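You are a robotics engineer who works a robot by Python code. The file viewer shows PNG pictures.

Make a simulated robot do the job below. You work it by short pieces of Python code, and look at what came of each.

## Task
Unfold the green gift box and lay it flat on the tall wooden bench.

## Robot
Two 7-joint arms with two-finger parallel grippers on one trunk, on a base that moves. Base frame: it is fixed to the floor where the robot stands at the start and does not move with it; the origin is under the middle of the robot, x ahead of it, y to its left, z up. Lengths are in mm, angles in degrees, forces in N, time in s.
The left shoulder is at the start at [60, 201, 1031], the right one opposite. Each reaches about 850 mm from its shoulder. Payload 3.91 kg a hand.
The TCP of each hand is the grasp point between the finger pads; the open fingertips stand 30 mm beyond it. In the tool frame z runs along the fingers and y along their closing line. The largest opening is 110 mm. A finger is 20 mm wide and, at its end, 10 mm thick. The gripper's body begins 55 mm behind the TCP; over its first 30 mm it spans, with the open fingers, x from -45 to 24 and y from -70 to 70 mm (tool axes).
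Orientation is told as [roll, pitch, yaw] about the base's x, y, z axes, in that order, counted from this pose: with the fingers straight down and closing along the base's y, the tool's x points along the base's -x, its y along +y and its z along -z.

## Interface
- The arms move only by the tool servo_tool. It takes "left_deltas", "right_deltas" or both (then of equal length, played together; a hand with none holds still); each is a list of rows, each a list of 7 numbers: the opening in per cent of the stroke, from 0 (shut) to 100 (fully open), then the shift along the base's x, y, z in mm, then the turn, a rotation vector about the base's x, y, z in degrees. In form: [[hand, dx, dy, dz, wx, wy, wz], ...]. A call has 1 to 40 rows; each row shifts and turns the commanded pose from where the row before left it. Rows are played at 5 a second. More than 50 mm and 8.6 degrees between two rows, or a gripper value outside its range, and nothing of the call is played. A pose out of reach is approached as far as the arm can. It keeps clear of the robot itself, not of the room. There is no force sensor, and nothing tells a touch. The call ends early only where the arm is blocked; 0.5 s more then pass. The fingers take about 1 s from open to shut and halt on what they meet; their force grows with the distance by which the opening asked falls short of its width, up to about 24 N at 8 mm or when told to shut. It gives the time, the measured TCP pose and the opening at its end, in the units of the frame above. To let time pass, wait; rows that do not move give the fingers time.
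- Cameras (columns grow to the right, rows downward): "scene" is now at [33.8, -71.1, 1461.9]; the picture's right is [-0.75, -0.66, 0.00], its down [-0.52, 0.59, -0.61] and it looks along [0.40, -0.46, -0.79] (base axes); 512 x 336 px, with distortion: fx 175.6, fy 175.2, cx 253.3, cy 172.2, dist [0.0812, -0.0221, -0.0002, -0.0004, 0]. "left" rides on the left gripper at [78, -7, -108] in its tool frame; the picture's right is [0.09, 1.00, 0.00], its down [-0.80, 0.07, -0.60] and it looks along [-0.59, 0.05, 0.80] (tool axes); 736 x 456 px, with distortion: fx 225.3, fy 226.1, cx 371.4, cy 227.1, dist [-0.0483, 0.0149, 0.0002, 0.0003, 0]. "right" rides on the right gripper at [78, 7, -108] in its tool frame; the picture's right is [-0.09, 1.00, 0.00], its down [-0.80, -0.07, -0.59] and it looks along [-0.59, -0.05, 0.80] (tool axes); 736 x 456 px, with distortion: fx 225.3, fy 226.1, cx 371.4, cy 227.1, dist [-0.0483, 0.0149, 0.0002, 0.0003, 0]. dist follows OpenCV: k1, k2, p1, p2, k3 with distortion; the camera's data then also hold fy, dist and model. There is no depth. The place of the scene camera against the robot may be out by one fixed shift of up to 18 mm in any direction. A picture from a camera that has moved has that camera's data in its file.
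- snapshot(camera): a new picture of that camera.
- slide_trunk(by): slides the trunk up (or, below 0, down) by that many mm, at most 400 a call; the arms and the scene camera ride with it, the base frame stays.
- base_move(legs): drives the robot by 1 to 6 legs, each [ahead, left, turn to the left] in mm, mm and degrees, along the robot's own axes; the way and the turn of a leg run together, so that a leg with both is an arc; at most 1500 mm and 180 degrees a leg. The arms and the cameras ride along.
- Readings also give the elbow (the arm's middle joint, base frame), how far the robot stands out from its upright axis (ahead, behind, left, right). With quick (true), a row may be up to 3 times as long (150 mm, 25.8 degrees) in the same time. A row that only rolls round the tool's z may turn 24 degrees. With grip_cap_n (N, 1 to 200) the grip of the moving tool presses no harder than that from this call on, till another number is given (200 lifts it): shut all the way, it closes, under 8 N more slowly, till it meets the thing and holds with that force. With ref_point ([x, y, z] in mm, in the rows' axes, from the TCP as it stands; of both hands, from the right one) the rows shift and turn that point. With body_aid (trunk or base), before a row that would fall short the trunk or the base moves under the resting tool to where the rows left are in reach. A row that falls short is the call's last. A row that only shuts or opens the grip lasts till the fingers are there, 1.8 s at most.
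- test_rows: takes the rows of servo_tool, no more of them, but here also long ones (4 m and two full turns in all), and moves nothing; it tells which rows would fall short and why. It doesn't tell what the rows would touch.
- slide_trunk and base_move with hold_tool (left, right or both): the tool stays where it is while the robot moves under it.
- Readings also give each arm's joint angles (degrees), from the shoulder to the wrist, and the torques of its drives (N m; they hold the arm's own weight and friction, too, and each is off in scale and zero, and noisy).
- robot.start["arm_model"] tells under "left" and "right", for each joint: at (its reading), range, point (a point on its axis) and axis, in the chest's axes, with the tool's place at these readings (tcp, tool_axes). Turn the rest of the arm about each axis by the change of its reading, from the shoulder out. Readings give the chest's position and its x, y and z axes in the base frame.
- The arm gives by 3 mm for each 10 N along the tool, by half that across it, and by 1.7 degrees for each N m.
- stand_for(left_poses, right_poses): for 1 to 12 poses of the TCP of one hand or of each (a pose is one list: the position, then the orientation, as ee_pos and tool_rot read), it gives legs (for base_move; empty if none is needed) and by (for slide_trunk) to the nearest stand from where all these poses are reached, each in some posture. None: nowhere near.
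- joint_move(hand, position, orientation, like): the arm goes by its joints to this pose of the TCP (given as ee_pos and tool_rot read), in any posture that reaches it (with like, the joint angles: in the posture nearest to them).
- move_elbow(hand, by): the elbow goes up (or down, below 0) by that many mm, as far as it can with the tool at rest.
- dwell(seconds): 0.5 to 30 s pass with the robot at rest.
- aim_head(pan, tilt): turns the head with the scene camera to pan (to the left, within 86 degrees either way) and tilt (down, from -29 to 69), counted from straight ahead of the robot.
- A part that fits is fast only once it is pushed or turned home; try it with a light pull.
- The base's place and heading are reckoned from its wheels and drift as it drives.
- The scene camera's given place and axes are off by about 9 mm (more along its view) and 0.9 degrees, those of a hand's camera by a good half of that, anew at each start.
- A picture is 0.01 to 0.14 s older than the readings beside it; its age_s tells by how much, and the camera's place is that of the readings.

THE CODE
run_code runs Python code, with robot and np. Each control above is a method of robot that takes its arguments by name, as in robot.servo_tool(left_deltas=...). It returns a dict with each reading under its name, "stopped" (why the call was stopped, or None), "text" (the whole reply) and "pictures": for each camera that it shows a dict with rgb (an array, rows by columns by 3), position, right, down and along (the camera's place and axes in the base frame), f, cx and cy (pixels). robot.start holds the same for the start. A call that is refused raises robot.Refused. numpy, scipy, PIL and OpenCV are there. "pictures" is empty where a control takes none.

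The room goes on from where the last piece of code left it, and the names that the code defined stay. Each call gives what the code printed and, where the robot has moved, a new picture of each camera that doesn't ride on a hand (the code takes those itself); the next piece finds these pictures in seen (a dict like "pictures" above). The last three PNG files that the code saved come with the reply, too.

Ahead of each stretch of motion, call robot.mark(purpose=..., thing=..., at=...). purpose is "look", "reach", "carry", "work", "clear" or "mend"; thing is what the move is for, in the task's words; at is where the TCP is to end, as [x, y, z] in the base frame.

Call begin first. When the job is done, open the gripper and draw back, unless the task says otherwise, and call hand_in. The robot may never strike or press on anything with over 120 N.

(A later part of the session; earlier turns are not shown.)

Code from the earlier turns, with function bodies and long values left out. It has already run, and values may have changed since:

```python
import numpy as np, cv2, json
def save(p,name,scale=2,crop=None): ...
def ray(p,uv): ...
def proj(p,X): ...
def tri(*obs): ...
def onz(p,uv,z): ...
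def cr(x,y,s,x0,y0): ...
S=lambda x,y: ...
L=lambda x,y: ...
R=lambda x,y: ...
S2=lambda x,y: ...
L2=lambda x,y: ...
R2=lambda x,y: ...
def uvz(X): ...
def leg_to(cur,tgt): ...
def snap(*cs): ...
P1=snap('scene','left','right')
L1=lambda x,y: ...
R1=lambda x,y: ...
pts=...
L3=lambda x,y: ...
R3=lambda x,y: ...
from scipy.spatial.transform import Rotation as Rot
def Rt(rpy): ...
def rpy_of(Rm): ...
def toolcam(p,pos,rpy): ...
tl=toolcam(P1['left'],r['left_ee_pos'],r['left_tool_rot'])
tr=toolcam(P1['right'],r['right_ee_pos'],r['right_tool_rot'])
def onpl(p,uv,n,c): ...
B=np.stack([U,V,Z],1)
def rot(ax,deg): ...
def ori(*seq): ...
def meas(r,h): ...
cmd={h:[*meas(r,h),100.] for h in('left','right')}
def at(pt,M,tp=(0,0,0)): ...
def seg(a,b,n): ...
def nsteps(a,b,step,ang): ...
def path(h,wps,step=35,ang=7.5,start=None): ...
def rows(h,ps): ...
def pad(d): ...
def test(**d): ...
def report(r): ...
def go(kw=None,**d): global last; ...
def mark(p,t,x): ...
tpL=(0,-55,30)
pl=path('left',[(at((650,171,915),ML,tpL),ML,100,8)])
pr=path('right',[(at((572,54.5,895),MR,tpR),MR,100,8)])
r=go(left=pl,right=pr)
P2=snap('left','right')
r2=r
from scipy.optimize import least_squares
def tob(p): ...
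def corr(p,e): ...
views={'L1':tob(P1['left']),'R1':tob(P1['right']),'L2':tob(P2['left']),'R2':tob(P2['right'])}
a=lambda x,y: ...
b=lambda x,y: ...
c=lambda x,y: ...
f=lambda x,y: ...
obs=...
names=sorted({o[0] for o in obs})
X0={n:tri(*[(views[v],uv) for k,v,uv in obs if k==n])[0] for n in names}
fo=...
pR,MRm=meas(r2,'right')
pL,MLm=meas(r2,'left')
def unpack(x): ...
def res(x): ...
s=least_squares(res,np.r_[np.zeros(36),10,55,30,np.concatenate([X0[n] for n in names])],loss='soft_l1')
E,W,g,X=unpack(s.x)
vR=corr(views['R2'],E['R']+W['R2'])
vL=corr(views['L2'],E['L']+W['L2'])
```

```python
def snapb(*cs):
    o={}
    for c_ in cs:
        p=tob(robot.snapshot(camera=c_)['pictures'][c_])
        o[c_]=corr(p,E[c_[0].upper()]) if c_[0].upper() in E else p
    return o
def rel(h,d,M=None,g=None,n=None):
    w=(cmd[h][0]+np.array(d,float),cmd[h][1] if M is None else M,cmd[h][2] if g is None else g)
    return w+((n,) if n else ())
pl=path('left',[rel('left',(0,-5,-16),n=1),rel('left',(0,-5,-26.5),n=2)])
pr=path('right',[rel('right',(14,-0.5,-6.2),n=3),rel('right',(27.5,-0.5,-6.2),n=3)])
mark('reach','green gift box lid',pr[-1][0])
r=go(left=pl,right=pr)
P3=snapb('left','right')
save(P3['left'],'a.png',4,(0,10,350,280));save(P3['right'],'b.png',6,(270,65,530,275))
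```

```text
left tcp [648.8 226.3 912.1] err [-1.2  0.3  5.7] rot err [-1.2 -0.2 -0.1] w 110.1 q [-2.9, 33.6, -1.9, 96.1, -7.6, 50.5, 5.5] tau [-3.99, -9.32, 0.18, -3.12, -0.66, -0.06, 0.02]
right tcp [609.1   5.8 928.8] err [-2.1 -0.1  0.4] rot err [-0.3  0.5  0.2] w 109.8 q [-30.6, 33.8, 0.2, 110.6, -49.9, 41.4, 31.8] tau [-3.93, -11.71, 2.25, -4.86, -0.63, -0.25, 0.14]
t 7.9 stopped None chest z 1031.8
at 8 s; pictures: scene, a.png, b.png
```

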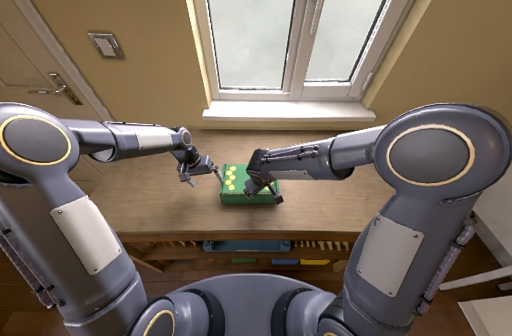

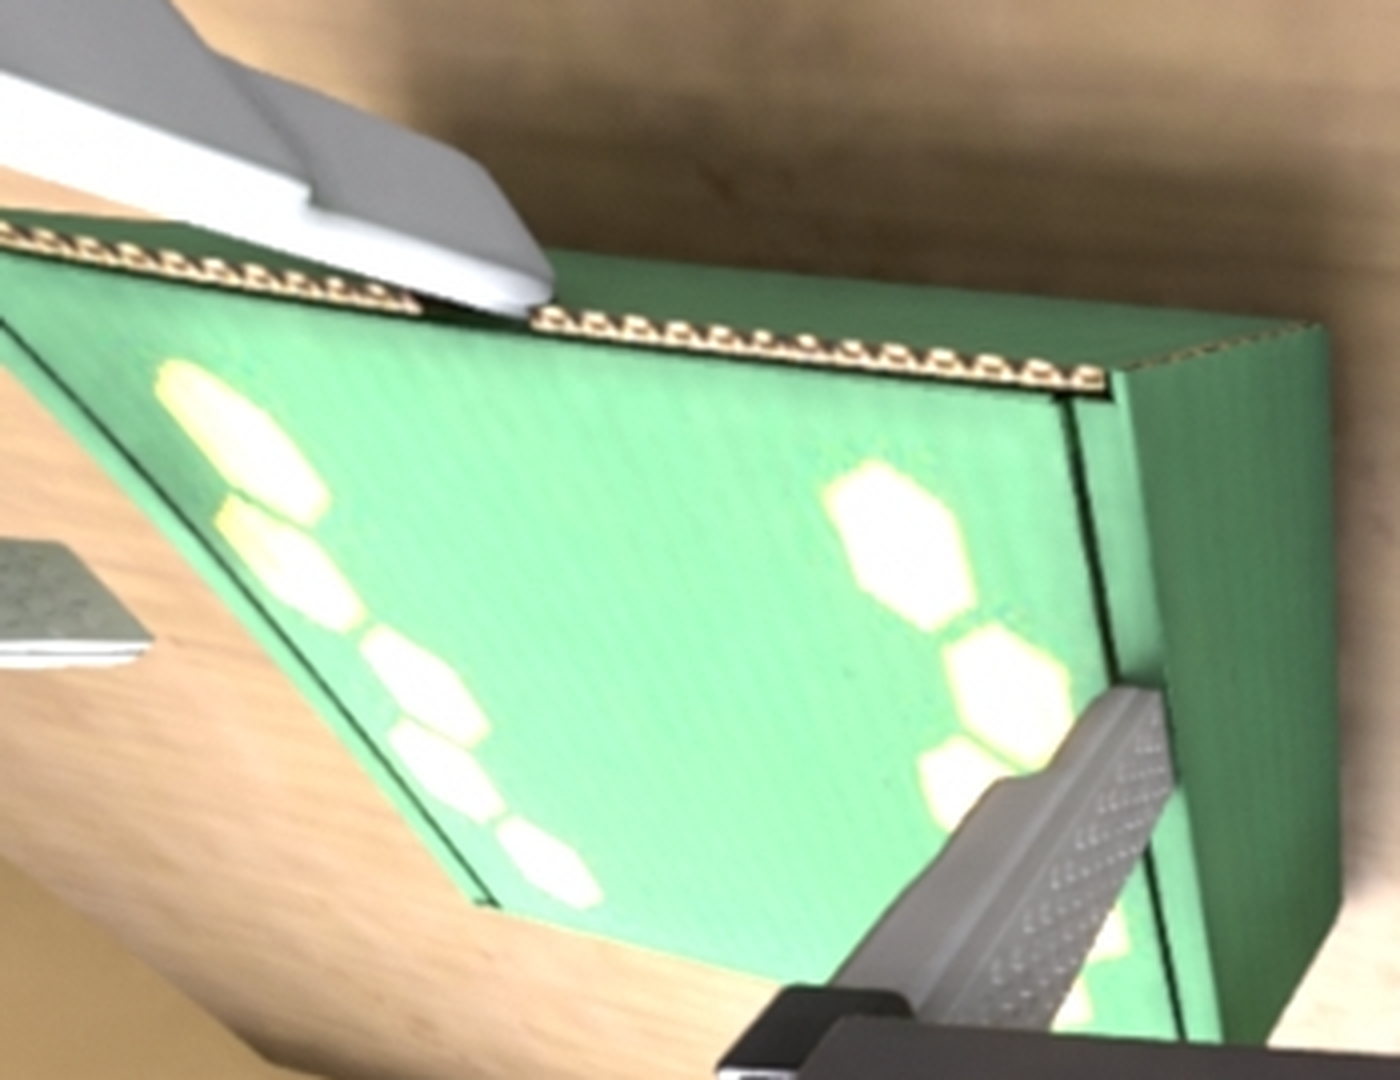

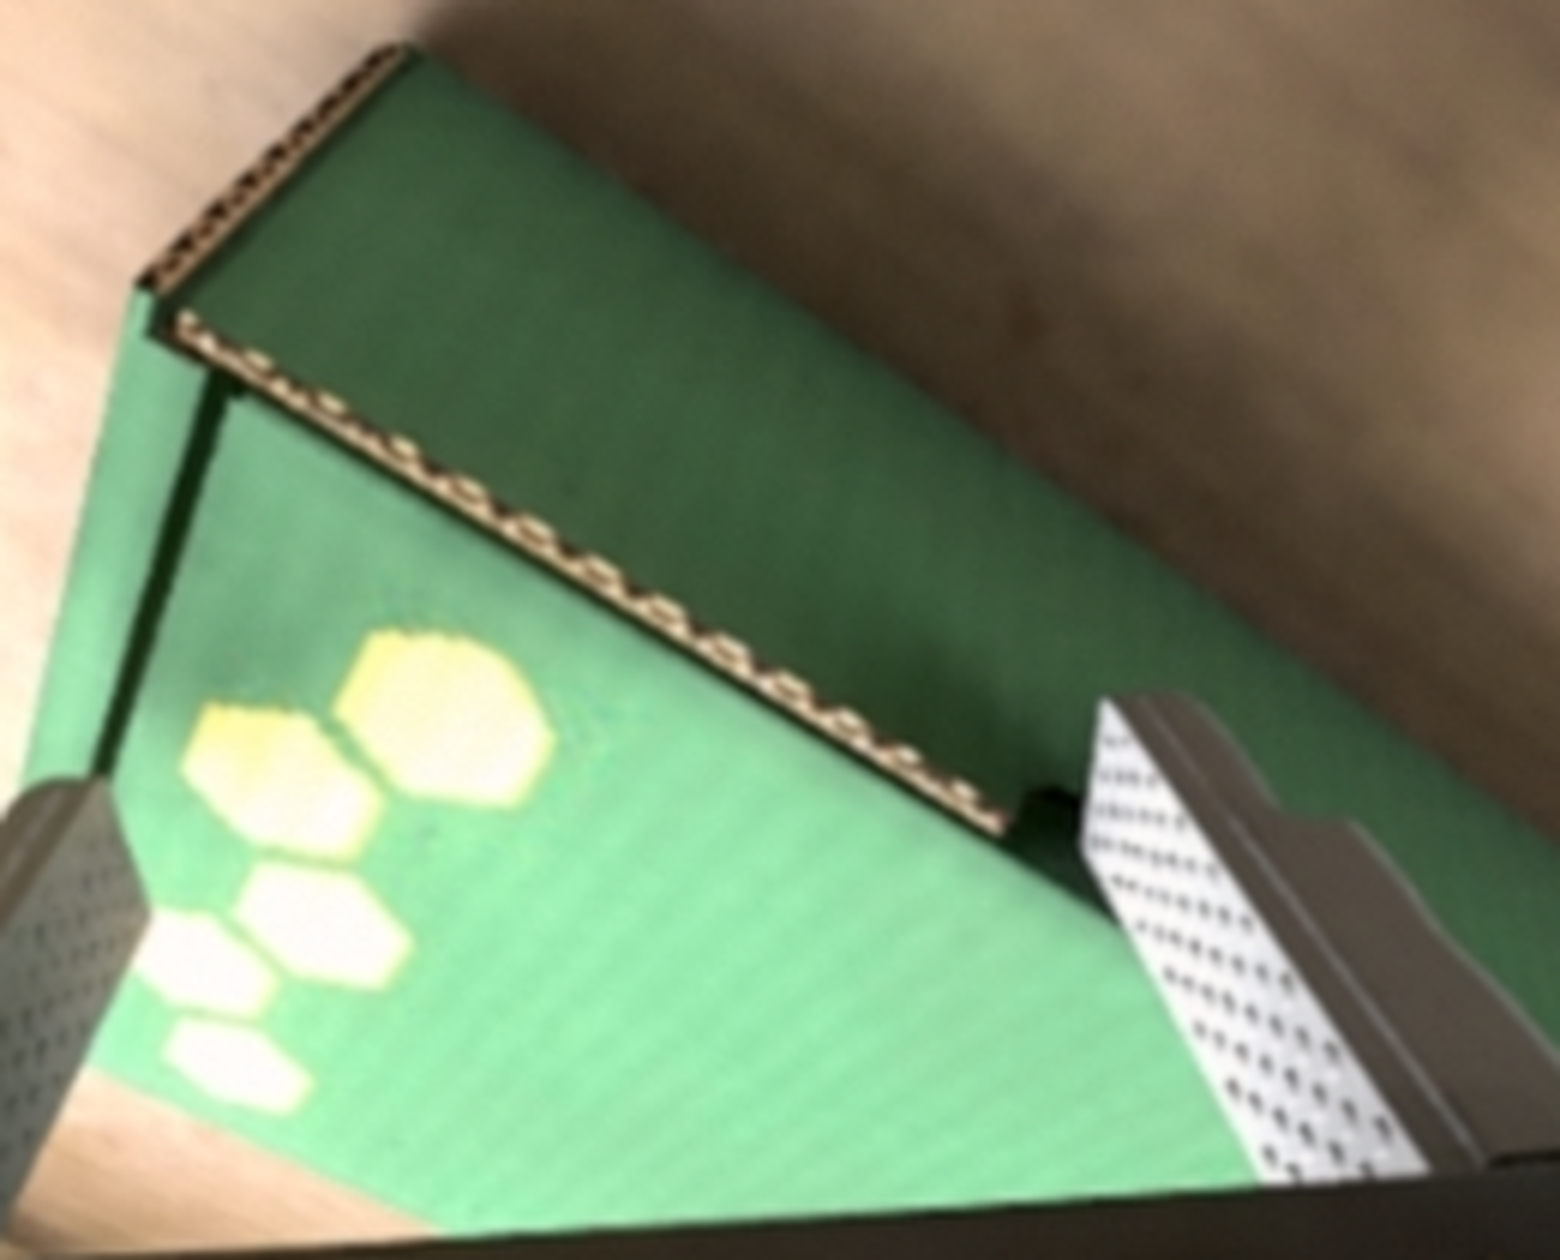

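```python
print('FRt',onz(P3['right'],cr(135,287,6,270,65),895.3),'FLt',onz(P3['left'],cr(1128,372,4,0,10),895.3))
pr=path('right',[rel('right',(0.5,0,8),n=2),rel('right',(2.5,0,22),n=3)])
mark('work','green gift box lid',pr[-1][0])
r=go(right=pr)
P4=snapb('left','right')
save(P4['left'],'a.png',4,(0,10,350,280));save(P4['right'],'b.png',6,(270,65,530,275))
```

```text
FRt [596.  -61.8 895.3] FLt [593.7 167.1 895.3]
left tcp [648.8 226.5 912.2] err [-1.2  0.4  5.8] rot err [-1.2 -0.3 -0.1] w 110.1 q [-2.9, 33.5, -1.9, 96.2, -7.6, 50.5, 5.5] tau [-4.09, -8.69, 0.22, -3.23, -0.69, -0.05, 0.02]
right tcp [612.2   6.3 951.1] err [-1.5  0.5  0.7] rot err [-0.   0.3  0.1] w 109.8 q [-30.4, 31.3, 1.6, 108.9, -47.3, 45.0, 28.8] tau [-3.4, -10.74, 2.33, -3.99, -0.3, 0.01, -0.01]
t 9.2 stopped None chest z 1031.8
at 9 s; pictures: scene, a.png, b.png
```

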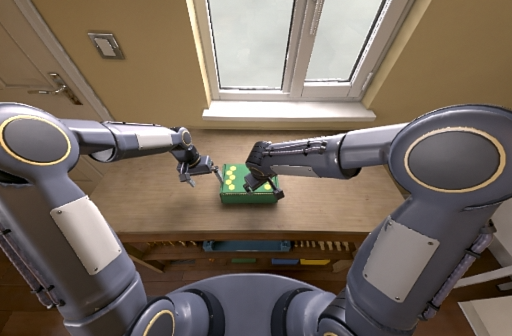

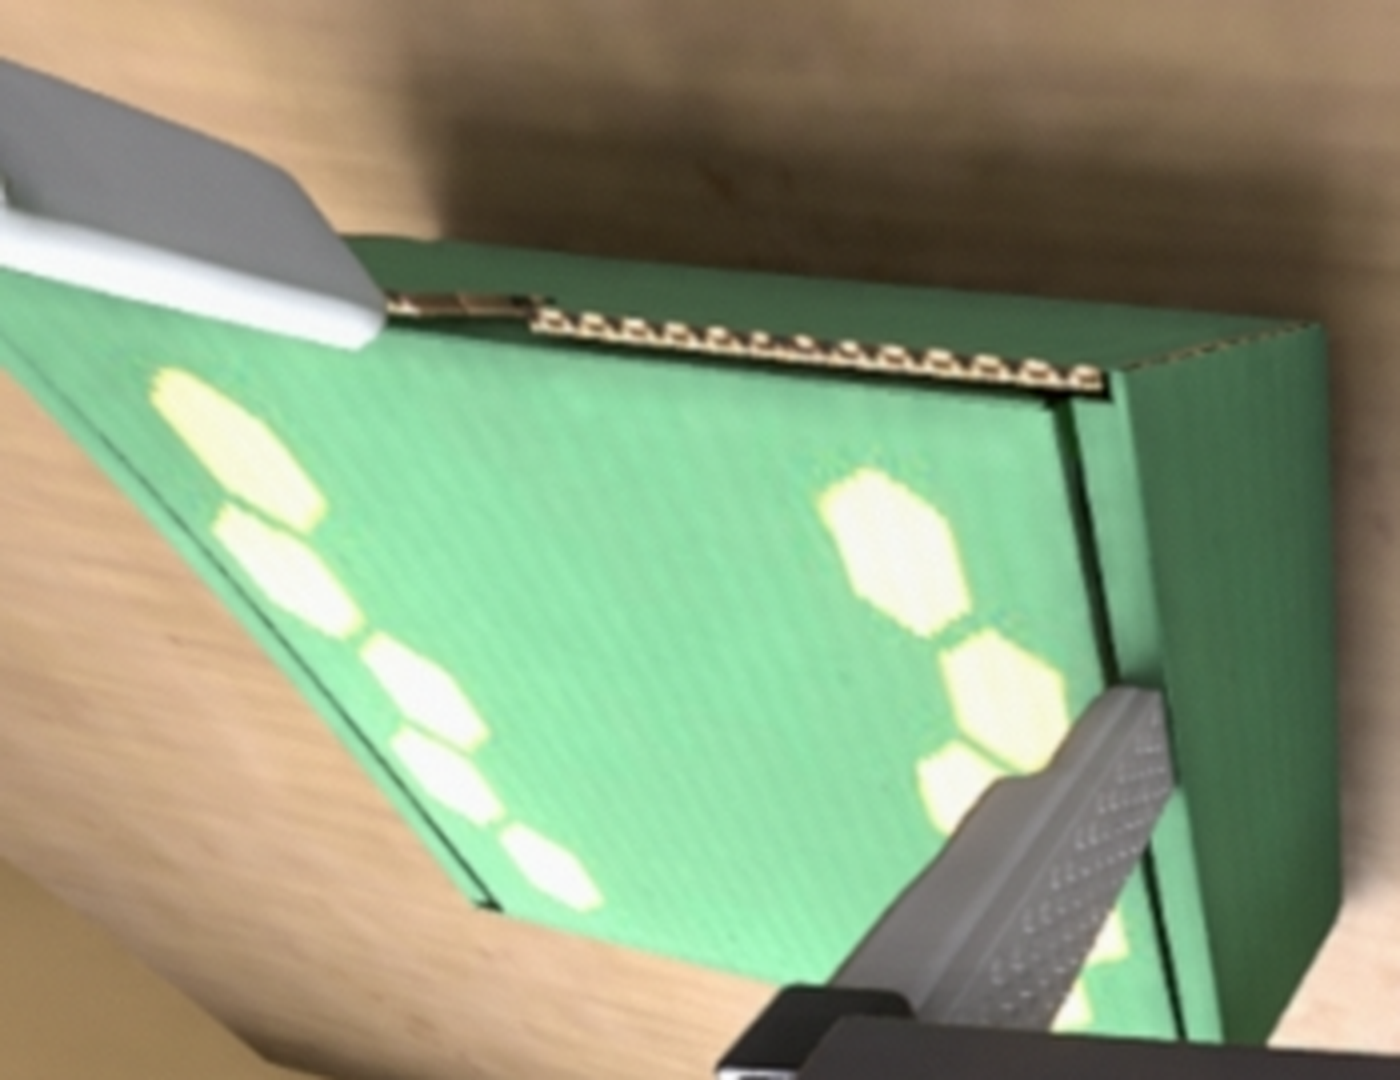

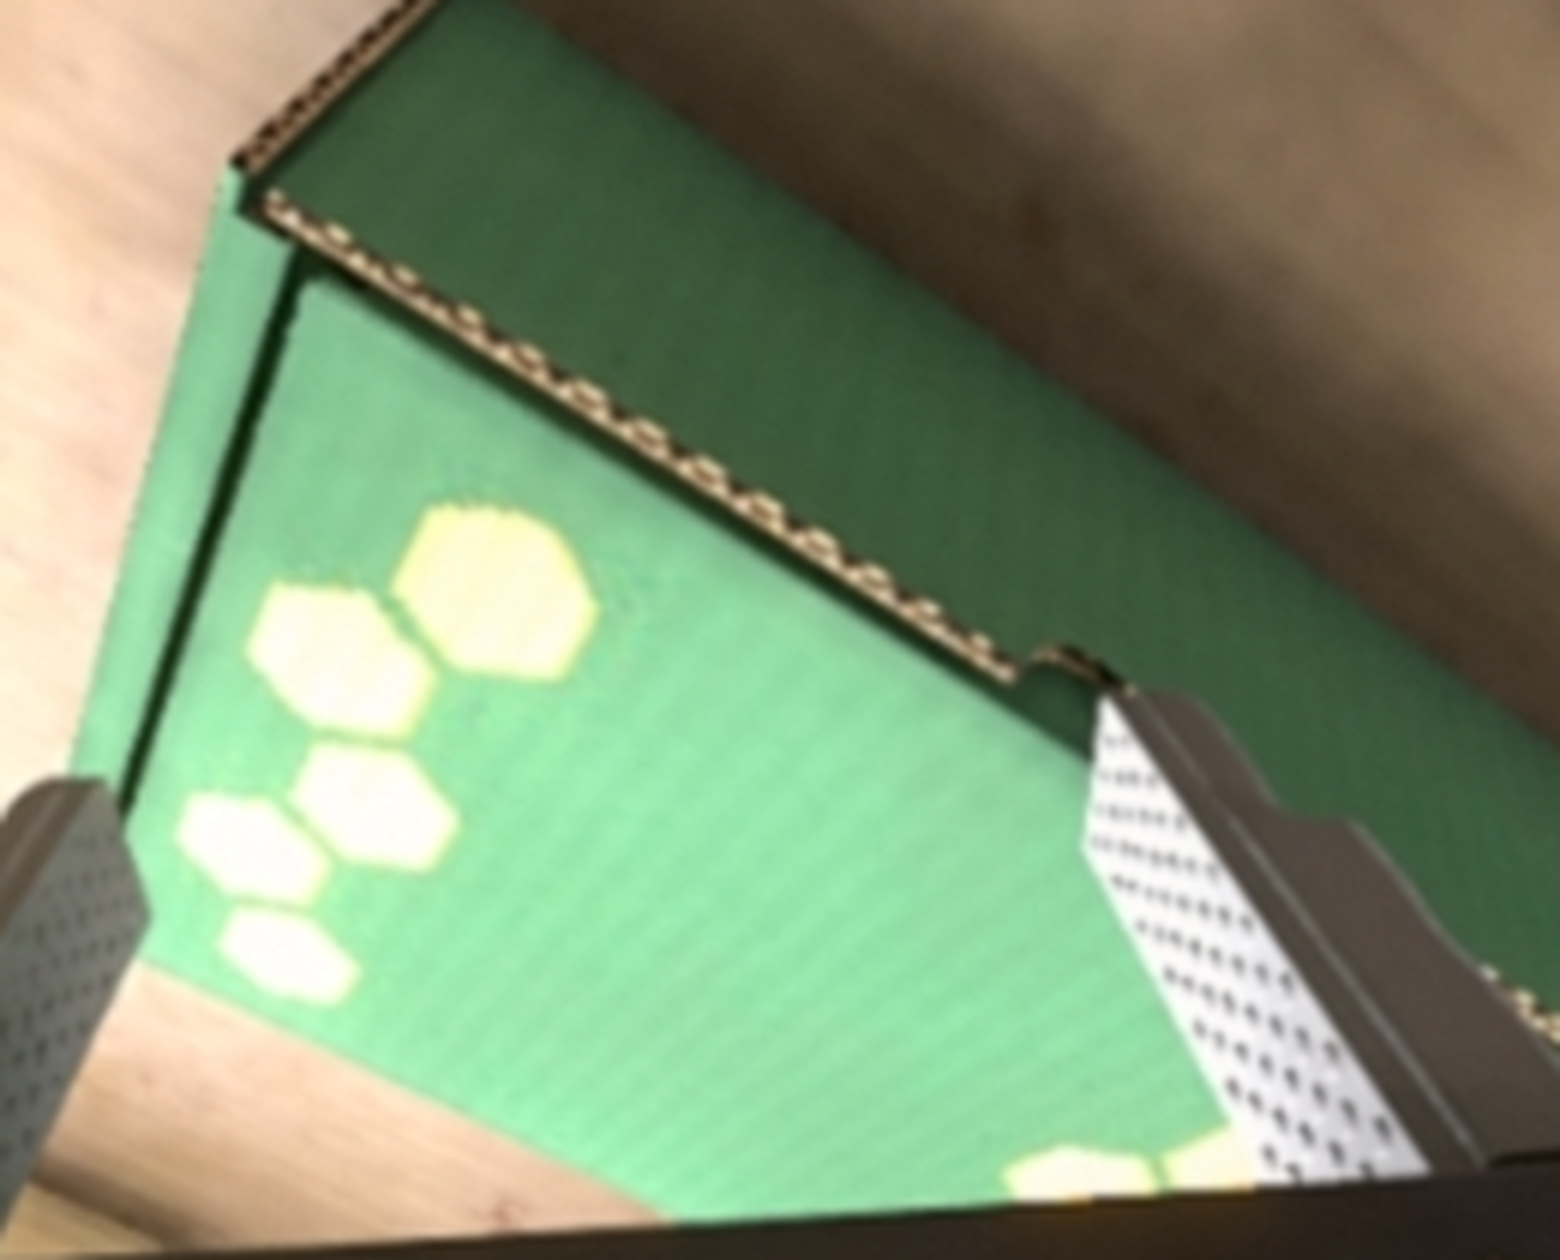

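```python
a3=lambda x,y:(P3['left'],cr(x,y,4,0,10));b3=lambda x,y:(P3['right'],cr(x,y,6,270,65))
a4=lambda x,y:(P4['left'],cr(x,y,4,0,10));b4=lambda x,y:(P4['right'],cr(x,y,6,270,65))
print('P3 vertex',tri(a3(515,318),b3(1082,845)),'notchR',tri(a3(420,305),b3(1003,823)),'hexR1',tri(a3(243,445),b3(445,718)),'other',tri(a3(153,638),b3(152,915)))
print('P4 vertex',tri(a4(360,350),b4(1085,845)),'notchR',tri(a4(420,305),b4(1018,675)),'hexR1',tri(a4(238,450),b4(495,593)))
save(P3['left'],'a.png',16,(85,60,165,110));save(P3['right'],'b.png',16,(420,170,490,230));save(P4['left'],'c.png',16,(85,60,165,110))
```

```text
P3 vertex (array([597.4,  53.6, 889.6]), [1.0, 1.0]) notchR (array([597. ,  41.9, 894.1]), [0.7, 0.7]) hexR1 (array([625. , -16.6, 896. ]), [0.7, 0.7]) other (array([658.5, -35.6, 916.3]), [0.2, 0.2])
P4 vertex (array([599.6,  55. , 911. ]), [1.9, 1.9]) notchR (array([596.5,  41.2, 893.1]), [1.6, 1.6]) hexR1 (array([625.3, -17.1, 896.2]), [1.6, 1.6])
at 9 s; pictures: a.png, b.png, c.png
```

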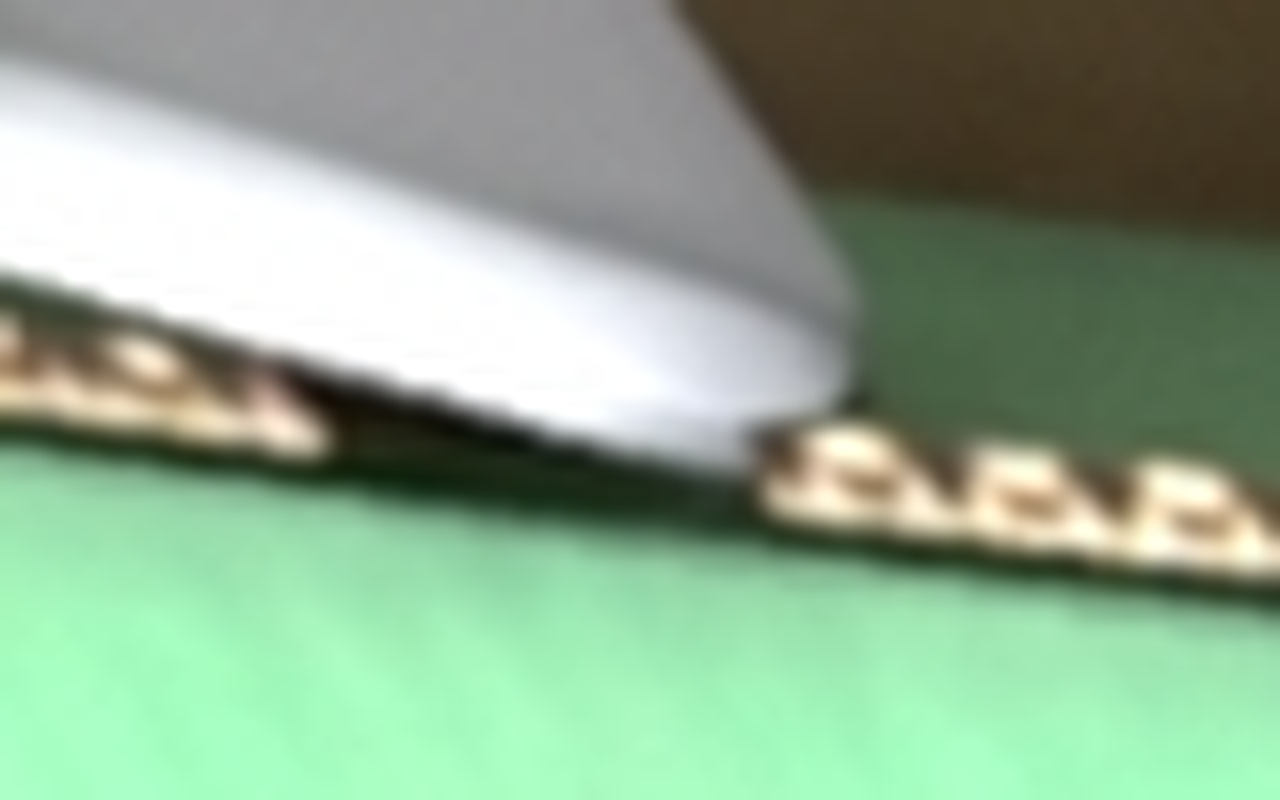

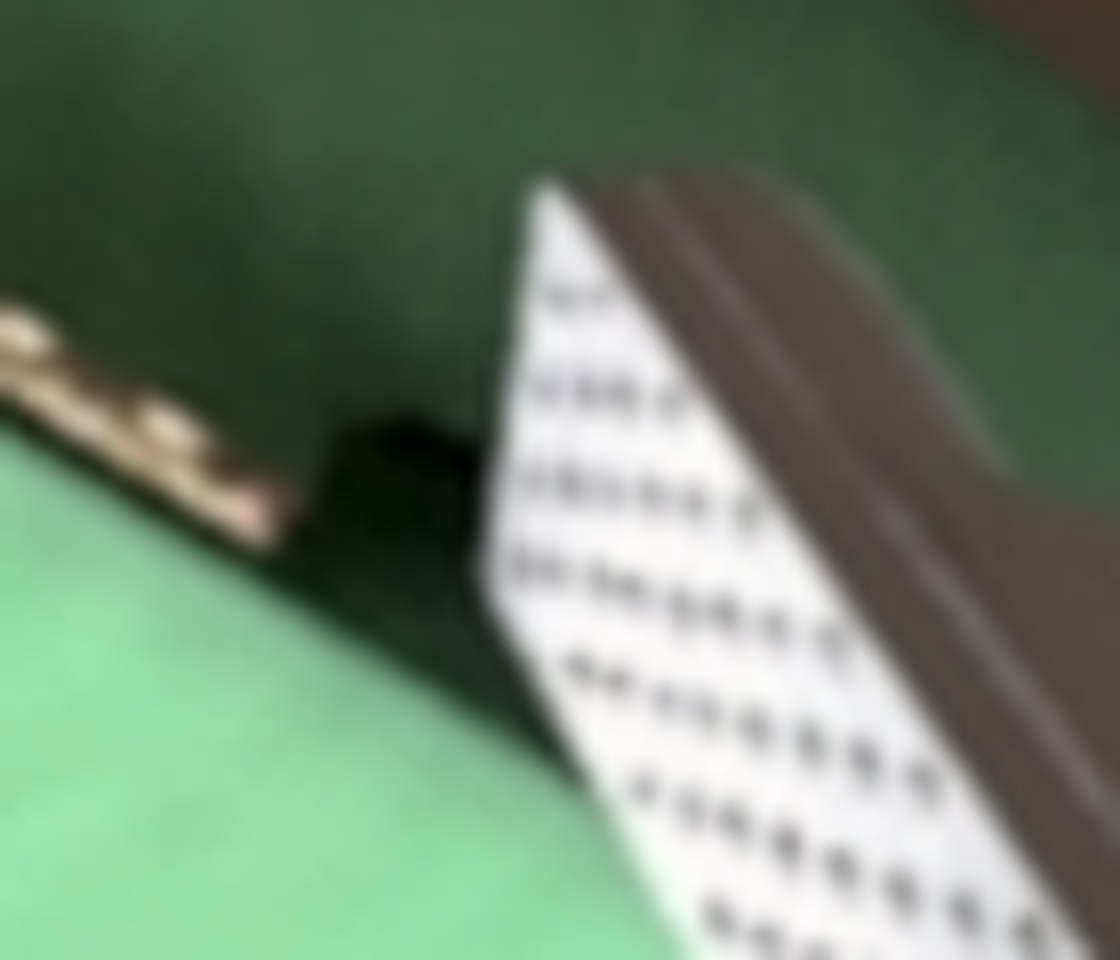

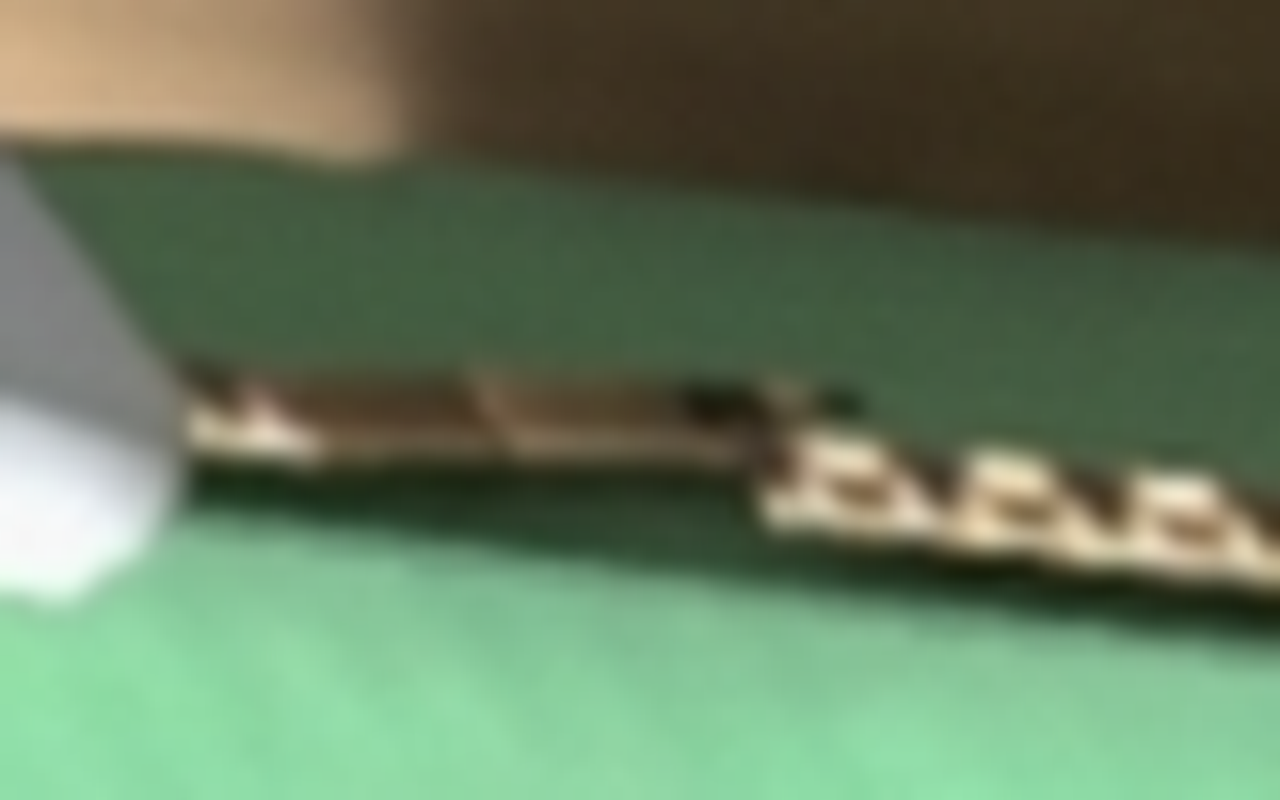

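```python
AM=robot.start['arm_model']
def fk(r,h):
    m=AM[h];q=np.array(r[h+'_joint angles']);C=B.T@np.array(r['chest axes']).T
    if (C@[1,0,0])[0]<0.9: C=B.T@np.array(r['chest axes'])
    Rm=np.eye(3);t=np.zeros(3);Ps=[];As=[]
    for i in range(7):
        p=Rm@m['point'][i]+t;a_=Rm@m['axis'][i];Ps.append(p);As.append(a_)
        Q=Rot.from_rotvec(a_/np.linalg.norm(a_)*np.radians(q[i]-m['at'][i])).as_matrix();Rm=Q@Rm;t=Q@(t-p)+p
    C=B.T@np.array(r['chest axes']);c0=B.T@np.array(r['chest position'])
    return np.array(Ps)@C.T+c0,np.array(As)@C.T,C@(Rm@m['tcp']+t)+c0
def force(r,r0,h,tp):
    Ps,As,t=fk(r,h);p,M=meas(r,h);x=p+M@np.array(tp,float)
    J=np.array([np.cross(As[i],x-Ps[i]) for i in range(7)])/1000
    d=np.array(r[h+'_joint torques'])-np.array(r0[h+'_joint torques']);w=1/np.array([.5,.7,.4,.4,.06,.06,.06])
    return np.linalg.lstsq(J*w[:,None],d*w,rcond=None)[0].round(1)
r4=r;print(fk(r,'right')[2],meas(r,'right')[0]);print('left F',force(r4,r2,'left',tpL))
tpR=(-9.6,55.9,29.8)
def tip(r,h,tp): p,M=meas(r,h);return (p+M@np.array(tp,float)).round(1)
print(tip(r4,'right',tpR))
off=cmd['right'][0]-meas(r4,'right')[0]
MR2=ori(('z',28),('v',-20),('u',-5))
pr=path('right',[(at((589,54.5,901),MR2,tpR)+off,MR2,100,2),(at((590,54.5,888.5),MR2,tpR)+off,MR2,100,2),(at((598,54.8,888.3),MR2,tpR)+off,MR2,100,2),(at((604,55,888.8),MR2,tpR)+off,MR2,100,2)])
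pl=path('left',[rel('left',(0,0,-3.5),n=2)])
mark('mend','green gift box lid',pr[-1][0])
r=go(left=pl,right=pr);r5=r
print('tip',tip(r,'right',tpR),'F',force(r,r4,'right',tpR),'left F',force(r,r2,'left',tpL))
P5=snapb('left','right')
save(P5['left'],'a.png',4,(0,10,350,280));save(P5['right'],'b.png',6,(270,65,530,275))
```

```text
[542.4  292.58 954.65] [612.21   6.32 951.1 ]
left F [ 1.6 -1.9 -3.5]
[599.4  54.9 911.4]
left tcp [650.1 225.2 911.8] err [ 0.1 -0.8  8.9] rot err [-1.7 -0.5 -0.1] w 110.1 q [-2.3, 33.8, -1.6, 96.0, -7.1, 50.1, 4.8] tau [-2.61, -6.18, -0.56, -1.38, -1.16, 0.21, -0.04]
right tcp [608.6   4.5 927.4] err [-3.4  0.7  0.6] rot err [0.  0.3 0.4] w 109.8 q [-32.0, 34.0, -1.5, 110.7, -49.6, 41.3, 38.4] tau [-2.94, -11.37, 2.0, -5.34, -0.54, -0.53, 0.2]
t 11.2 stopped None chest z 1030.9
tip [601.5  55.2 888.8] F [ 0.4  1.1 -1.2] left F [ 1.4 -2.4 -4.9]
at 11 s; pictures: scene, a.png, b.png
```

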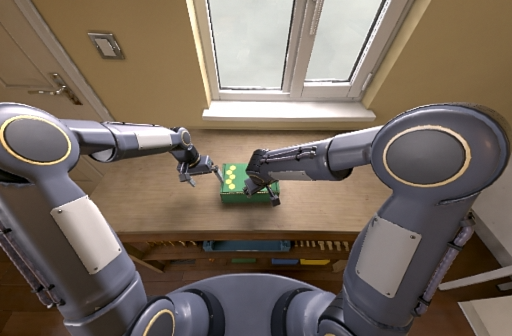

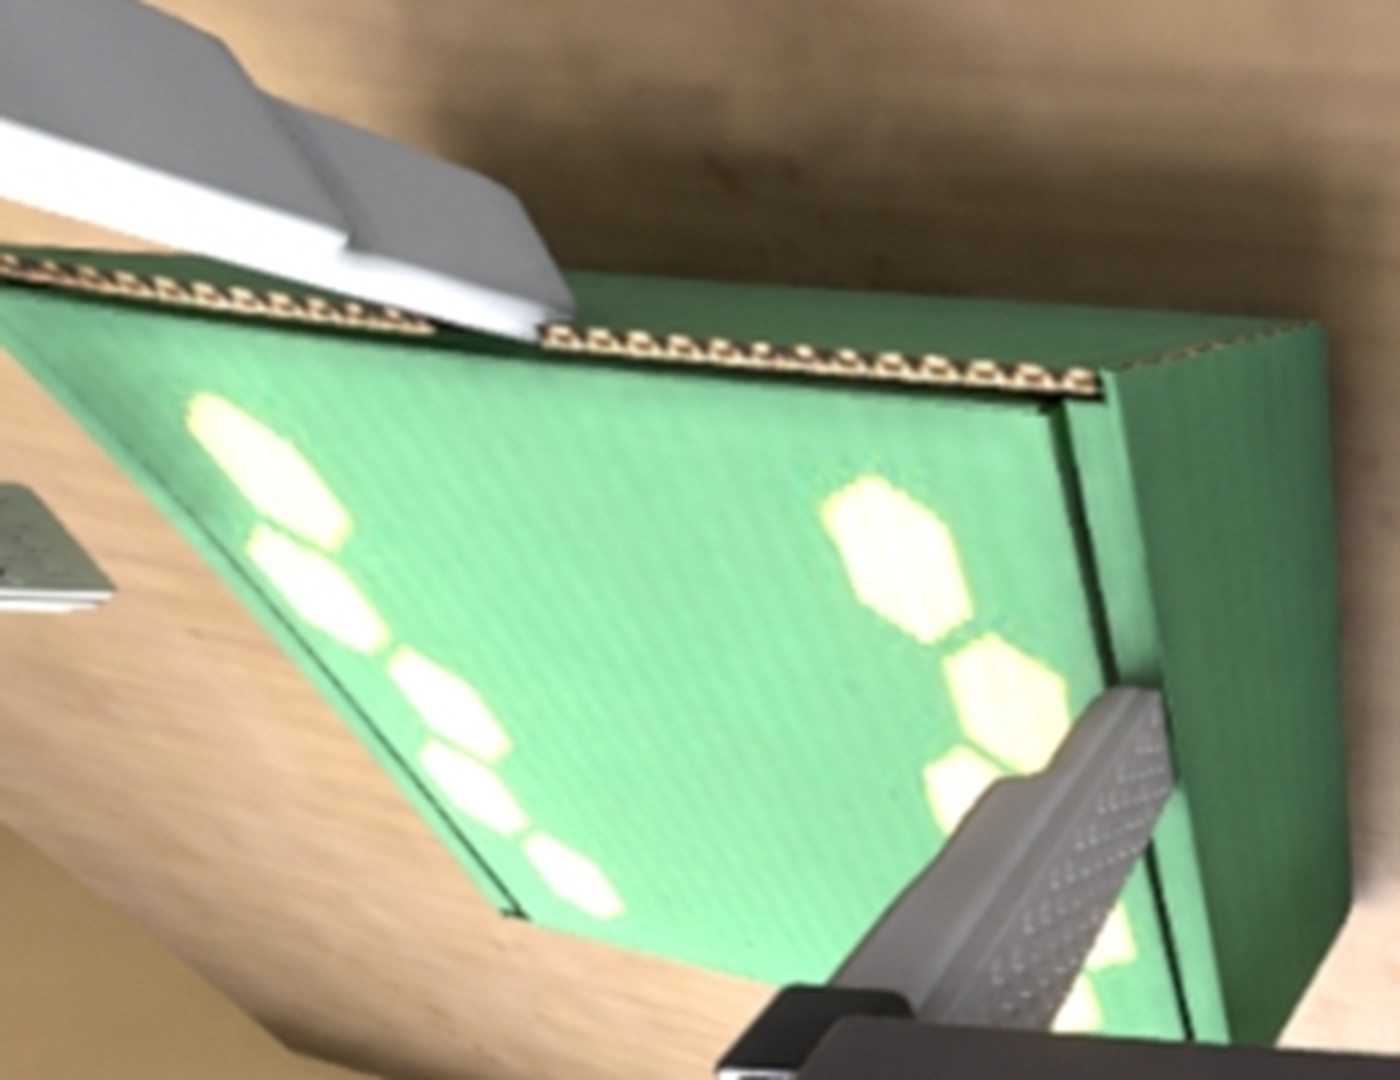

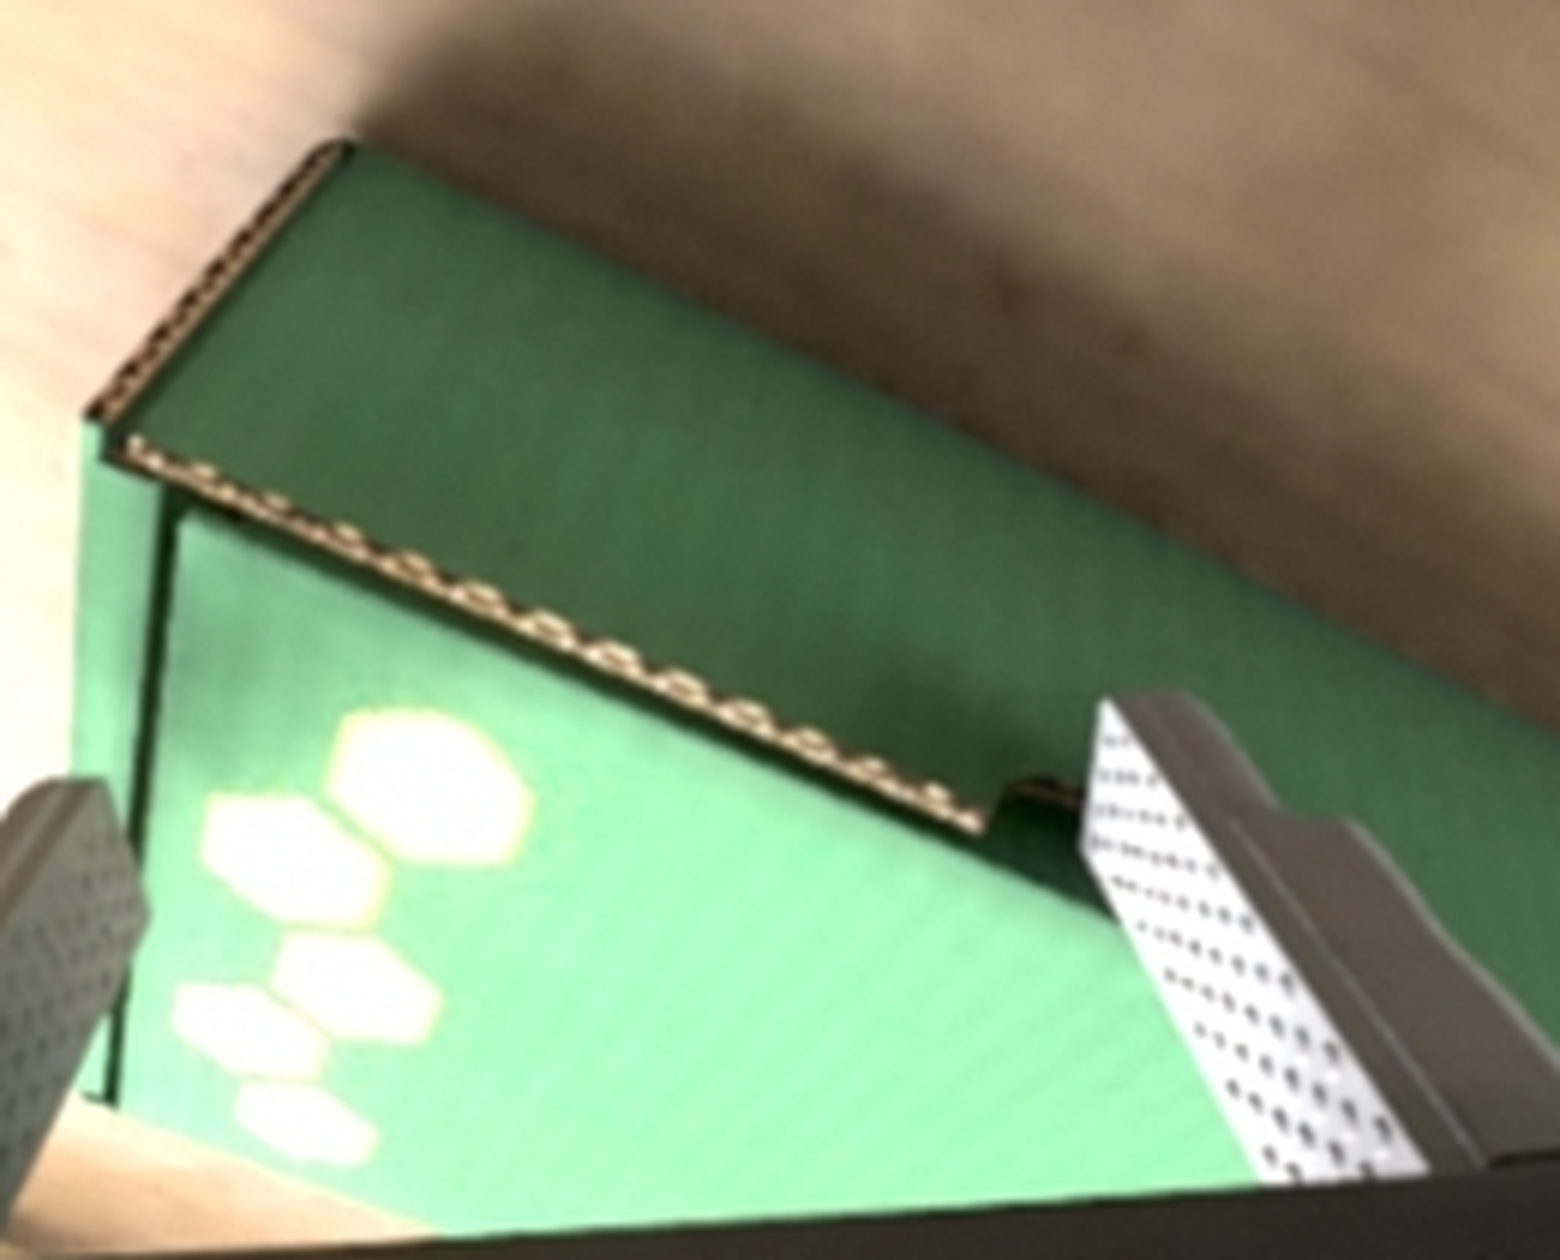

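```python
def fk(r,h):
    m=AM[h];q=np.array(r[h+'_joint angles'])
    Rm=np.eye(3);t=np.zeros(3);Ps=[];As=[]
    for i in range(7):
        p=Rm@m['point'][i]+t;a_=Rm@m['axis'][i];Ps.append(p);As.append(a_)
        Q=Rot.from_rotvec(a_/np.linalg.norm(a_)*np.radians(q[i]-m['at'][i])).as_matrix();Rm=Q@Rm;t=Q@(t-p)+p
    C=B.T@np.array(r['chest axes']).T;c0=B.T@np.array(r['chest position'])
    return np.array(Ps)@C.T+c0,np.array(As)@C.T,C@(Rm@m['tcp']+t)+c0
print(fk(r,'right')[2],meas(r,'right')[0])
print('F',force(r,r4,'right',tpR),'left F',force(r,r2,'left',tpL),force(r4,r2,'left',tpL))
a5=lambda x,y:(P5['left'],cr(x,y,4,0,10));b5=lambda x,y:(P5['right'],cr(x,y,6,270,65))
print('vertex',tri(a5(532,340),b5(1082,848)),'notchR',tri(a5(434,323),b5(985,820)),'hexR1',tri(a5(269,472),b5(430,786)),'other',tri(a5(115,595),b5(152,915)))
print('FRt',onz(*b5(82,420),895.3),'FLt',onz(*a5(1120,372),895.3))
save(P5['left'],'a.png',16,(85,60,165,110));save(P5['right'],'b.png',16,(420,170,490,230))
```

```text
[608.07   4.4  928.17] [608.6    4.51 927.4 ]
F [ 3.6  1.4 -1. ] left F [ -0.3  -1.3 -16. ] [  0.6  -1.  -10.1]
vertex (array([601.8,  53.9, 891.4]), [0.4, 0.4]) notchR (array([600.9,  40.2, 895.1]), [0.2, 0.2]) hexR1 (array([630.9, -17.7, 897.9]), [0.3, 0.3]) other (array([652.9, -42.5, 916.2]), [0.4, 0.4])
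FRt [603.8 -64.3 895.3] FLt [594.8 164.3 895.3]
at 11 s; pictures: a.png, b.png
```

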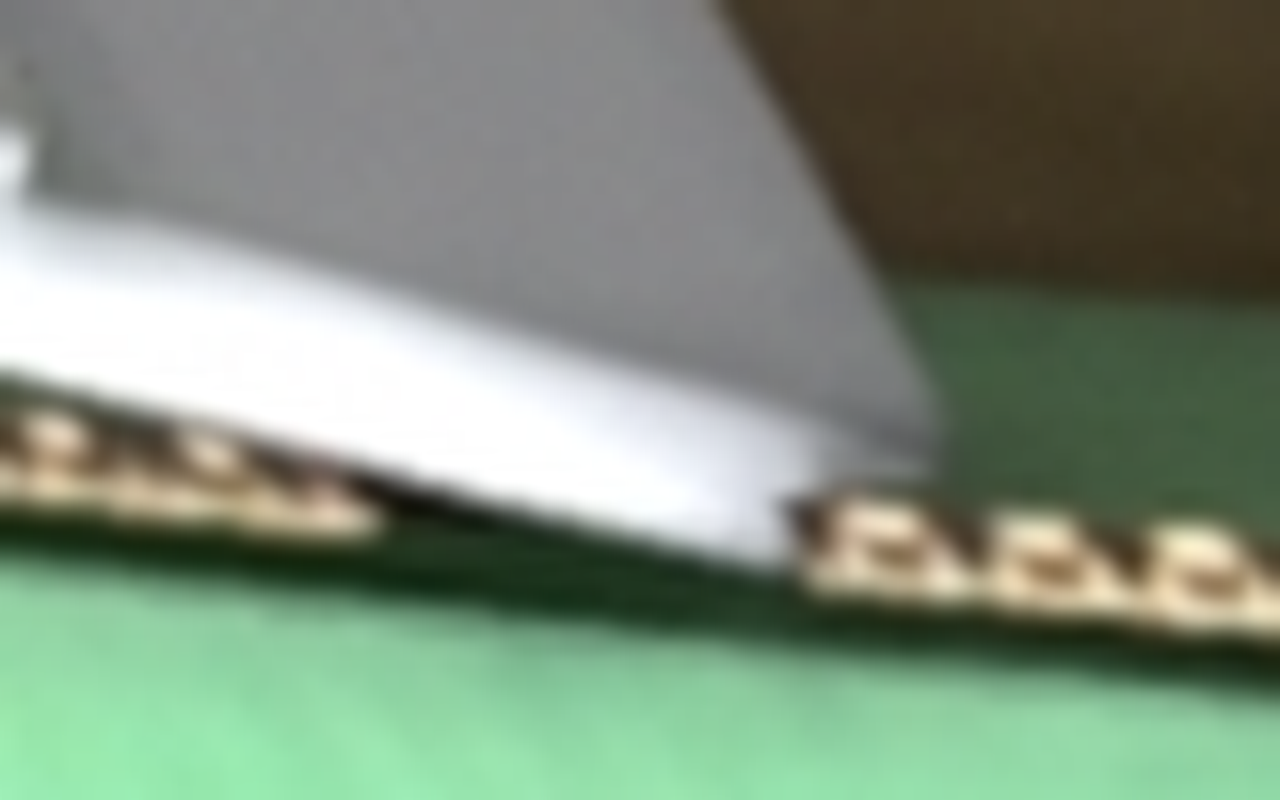

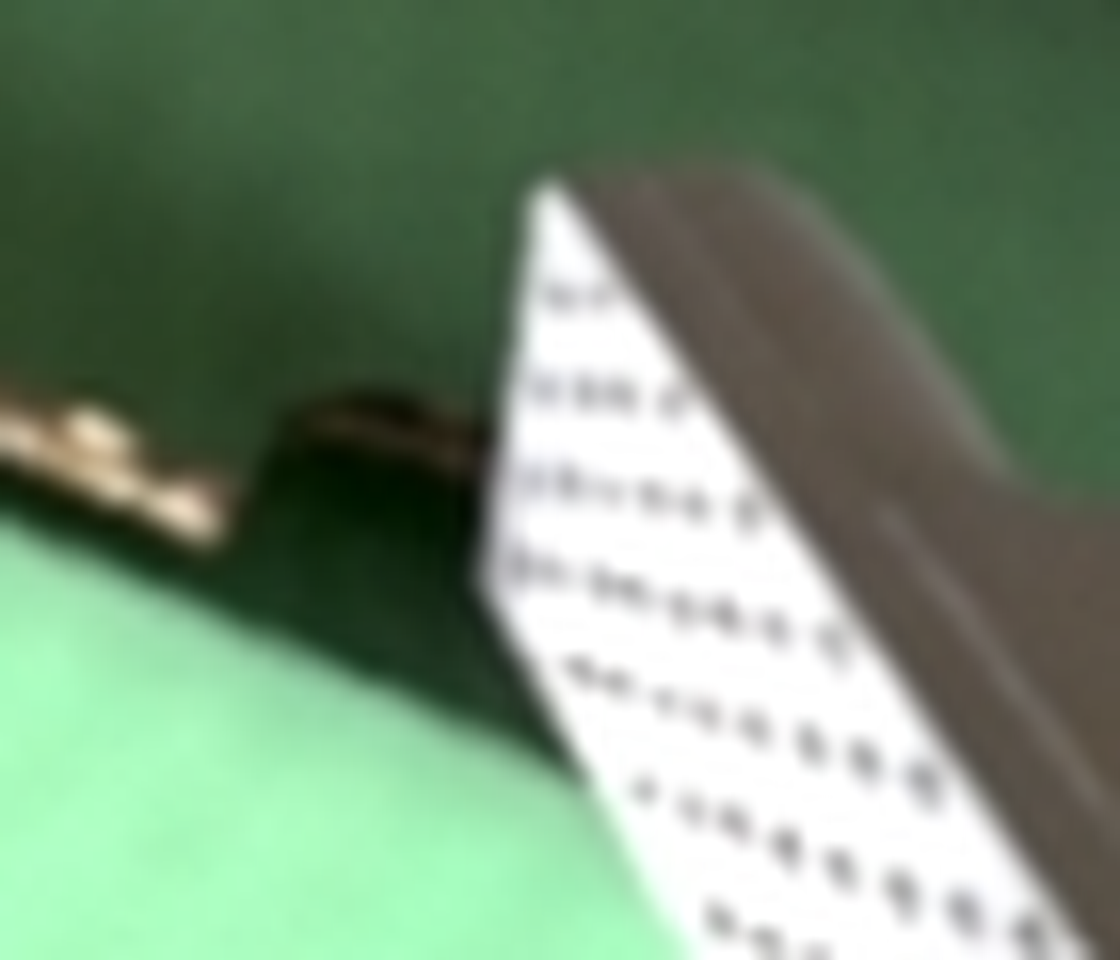

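```python
pr=path('right',[rel('right',(-3,-3,1),n=1),rel('right',(-2.5,-6.3,2),n=1),rel('right',(3,-6.3,2),n=2)])
mark('mend','green gift box lid',pr[-1][0])
r=go(right=pr);r6=r
print('tip',tip(r,'right',tpR),'F',force(r,r4,'right',tpR),'left F',force(r,r2,'left',tpL))
P6=snapb('left','right')
save(P6['left'],'a.png',16,(85,60,165,110));save(P6['right'],'b.png',6,(270,65,530,275));save(P6['left'],'c.png',4,(0,10,350,280))
```

```text
left tcp [650.1 225.6 911.6] err [ 0.1 -0.4  8.7] rot err [-1.9 -0.7 -0.1] w 110.1 q [-2.1, 33.7, -1.5, 96.0, -7.0, 50.1, 4.6] tau [-2.96, -6.75, -0.91, -1.31, -1.28, -0.13, 0.01]
right tcp [612.9  -1.2 929. ] err [-2.   1.3  0.2] rot err [0.1 0.2 0.3] w 109.8 q [-31.2, 33.4, -1.6, 110.6, -49.4, 41.2, 37.2] tau [-2.97, -10.83, 1.52, -5.19, -0.64, -0.13, 0.13]
t 12.3 stopped None chest z 1030.9
tip [606.1  49.6 890.5] F [ 3.2 -0.3 -0.6] left F [  1.1  -1.2 -17.2]
at 12 s; pictures: scene, a.png, b.png, c.png
```

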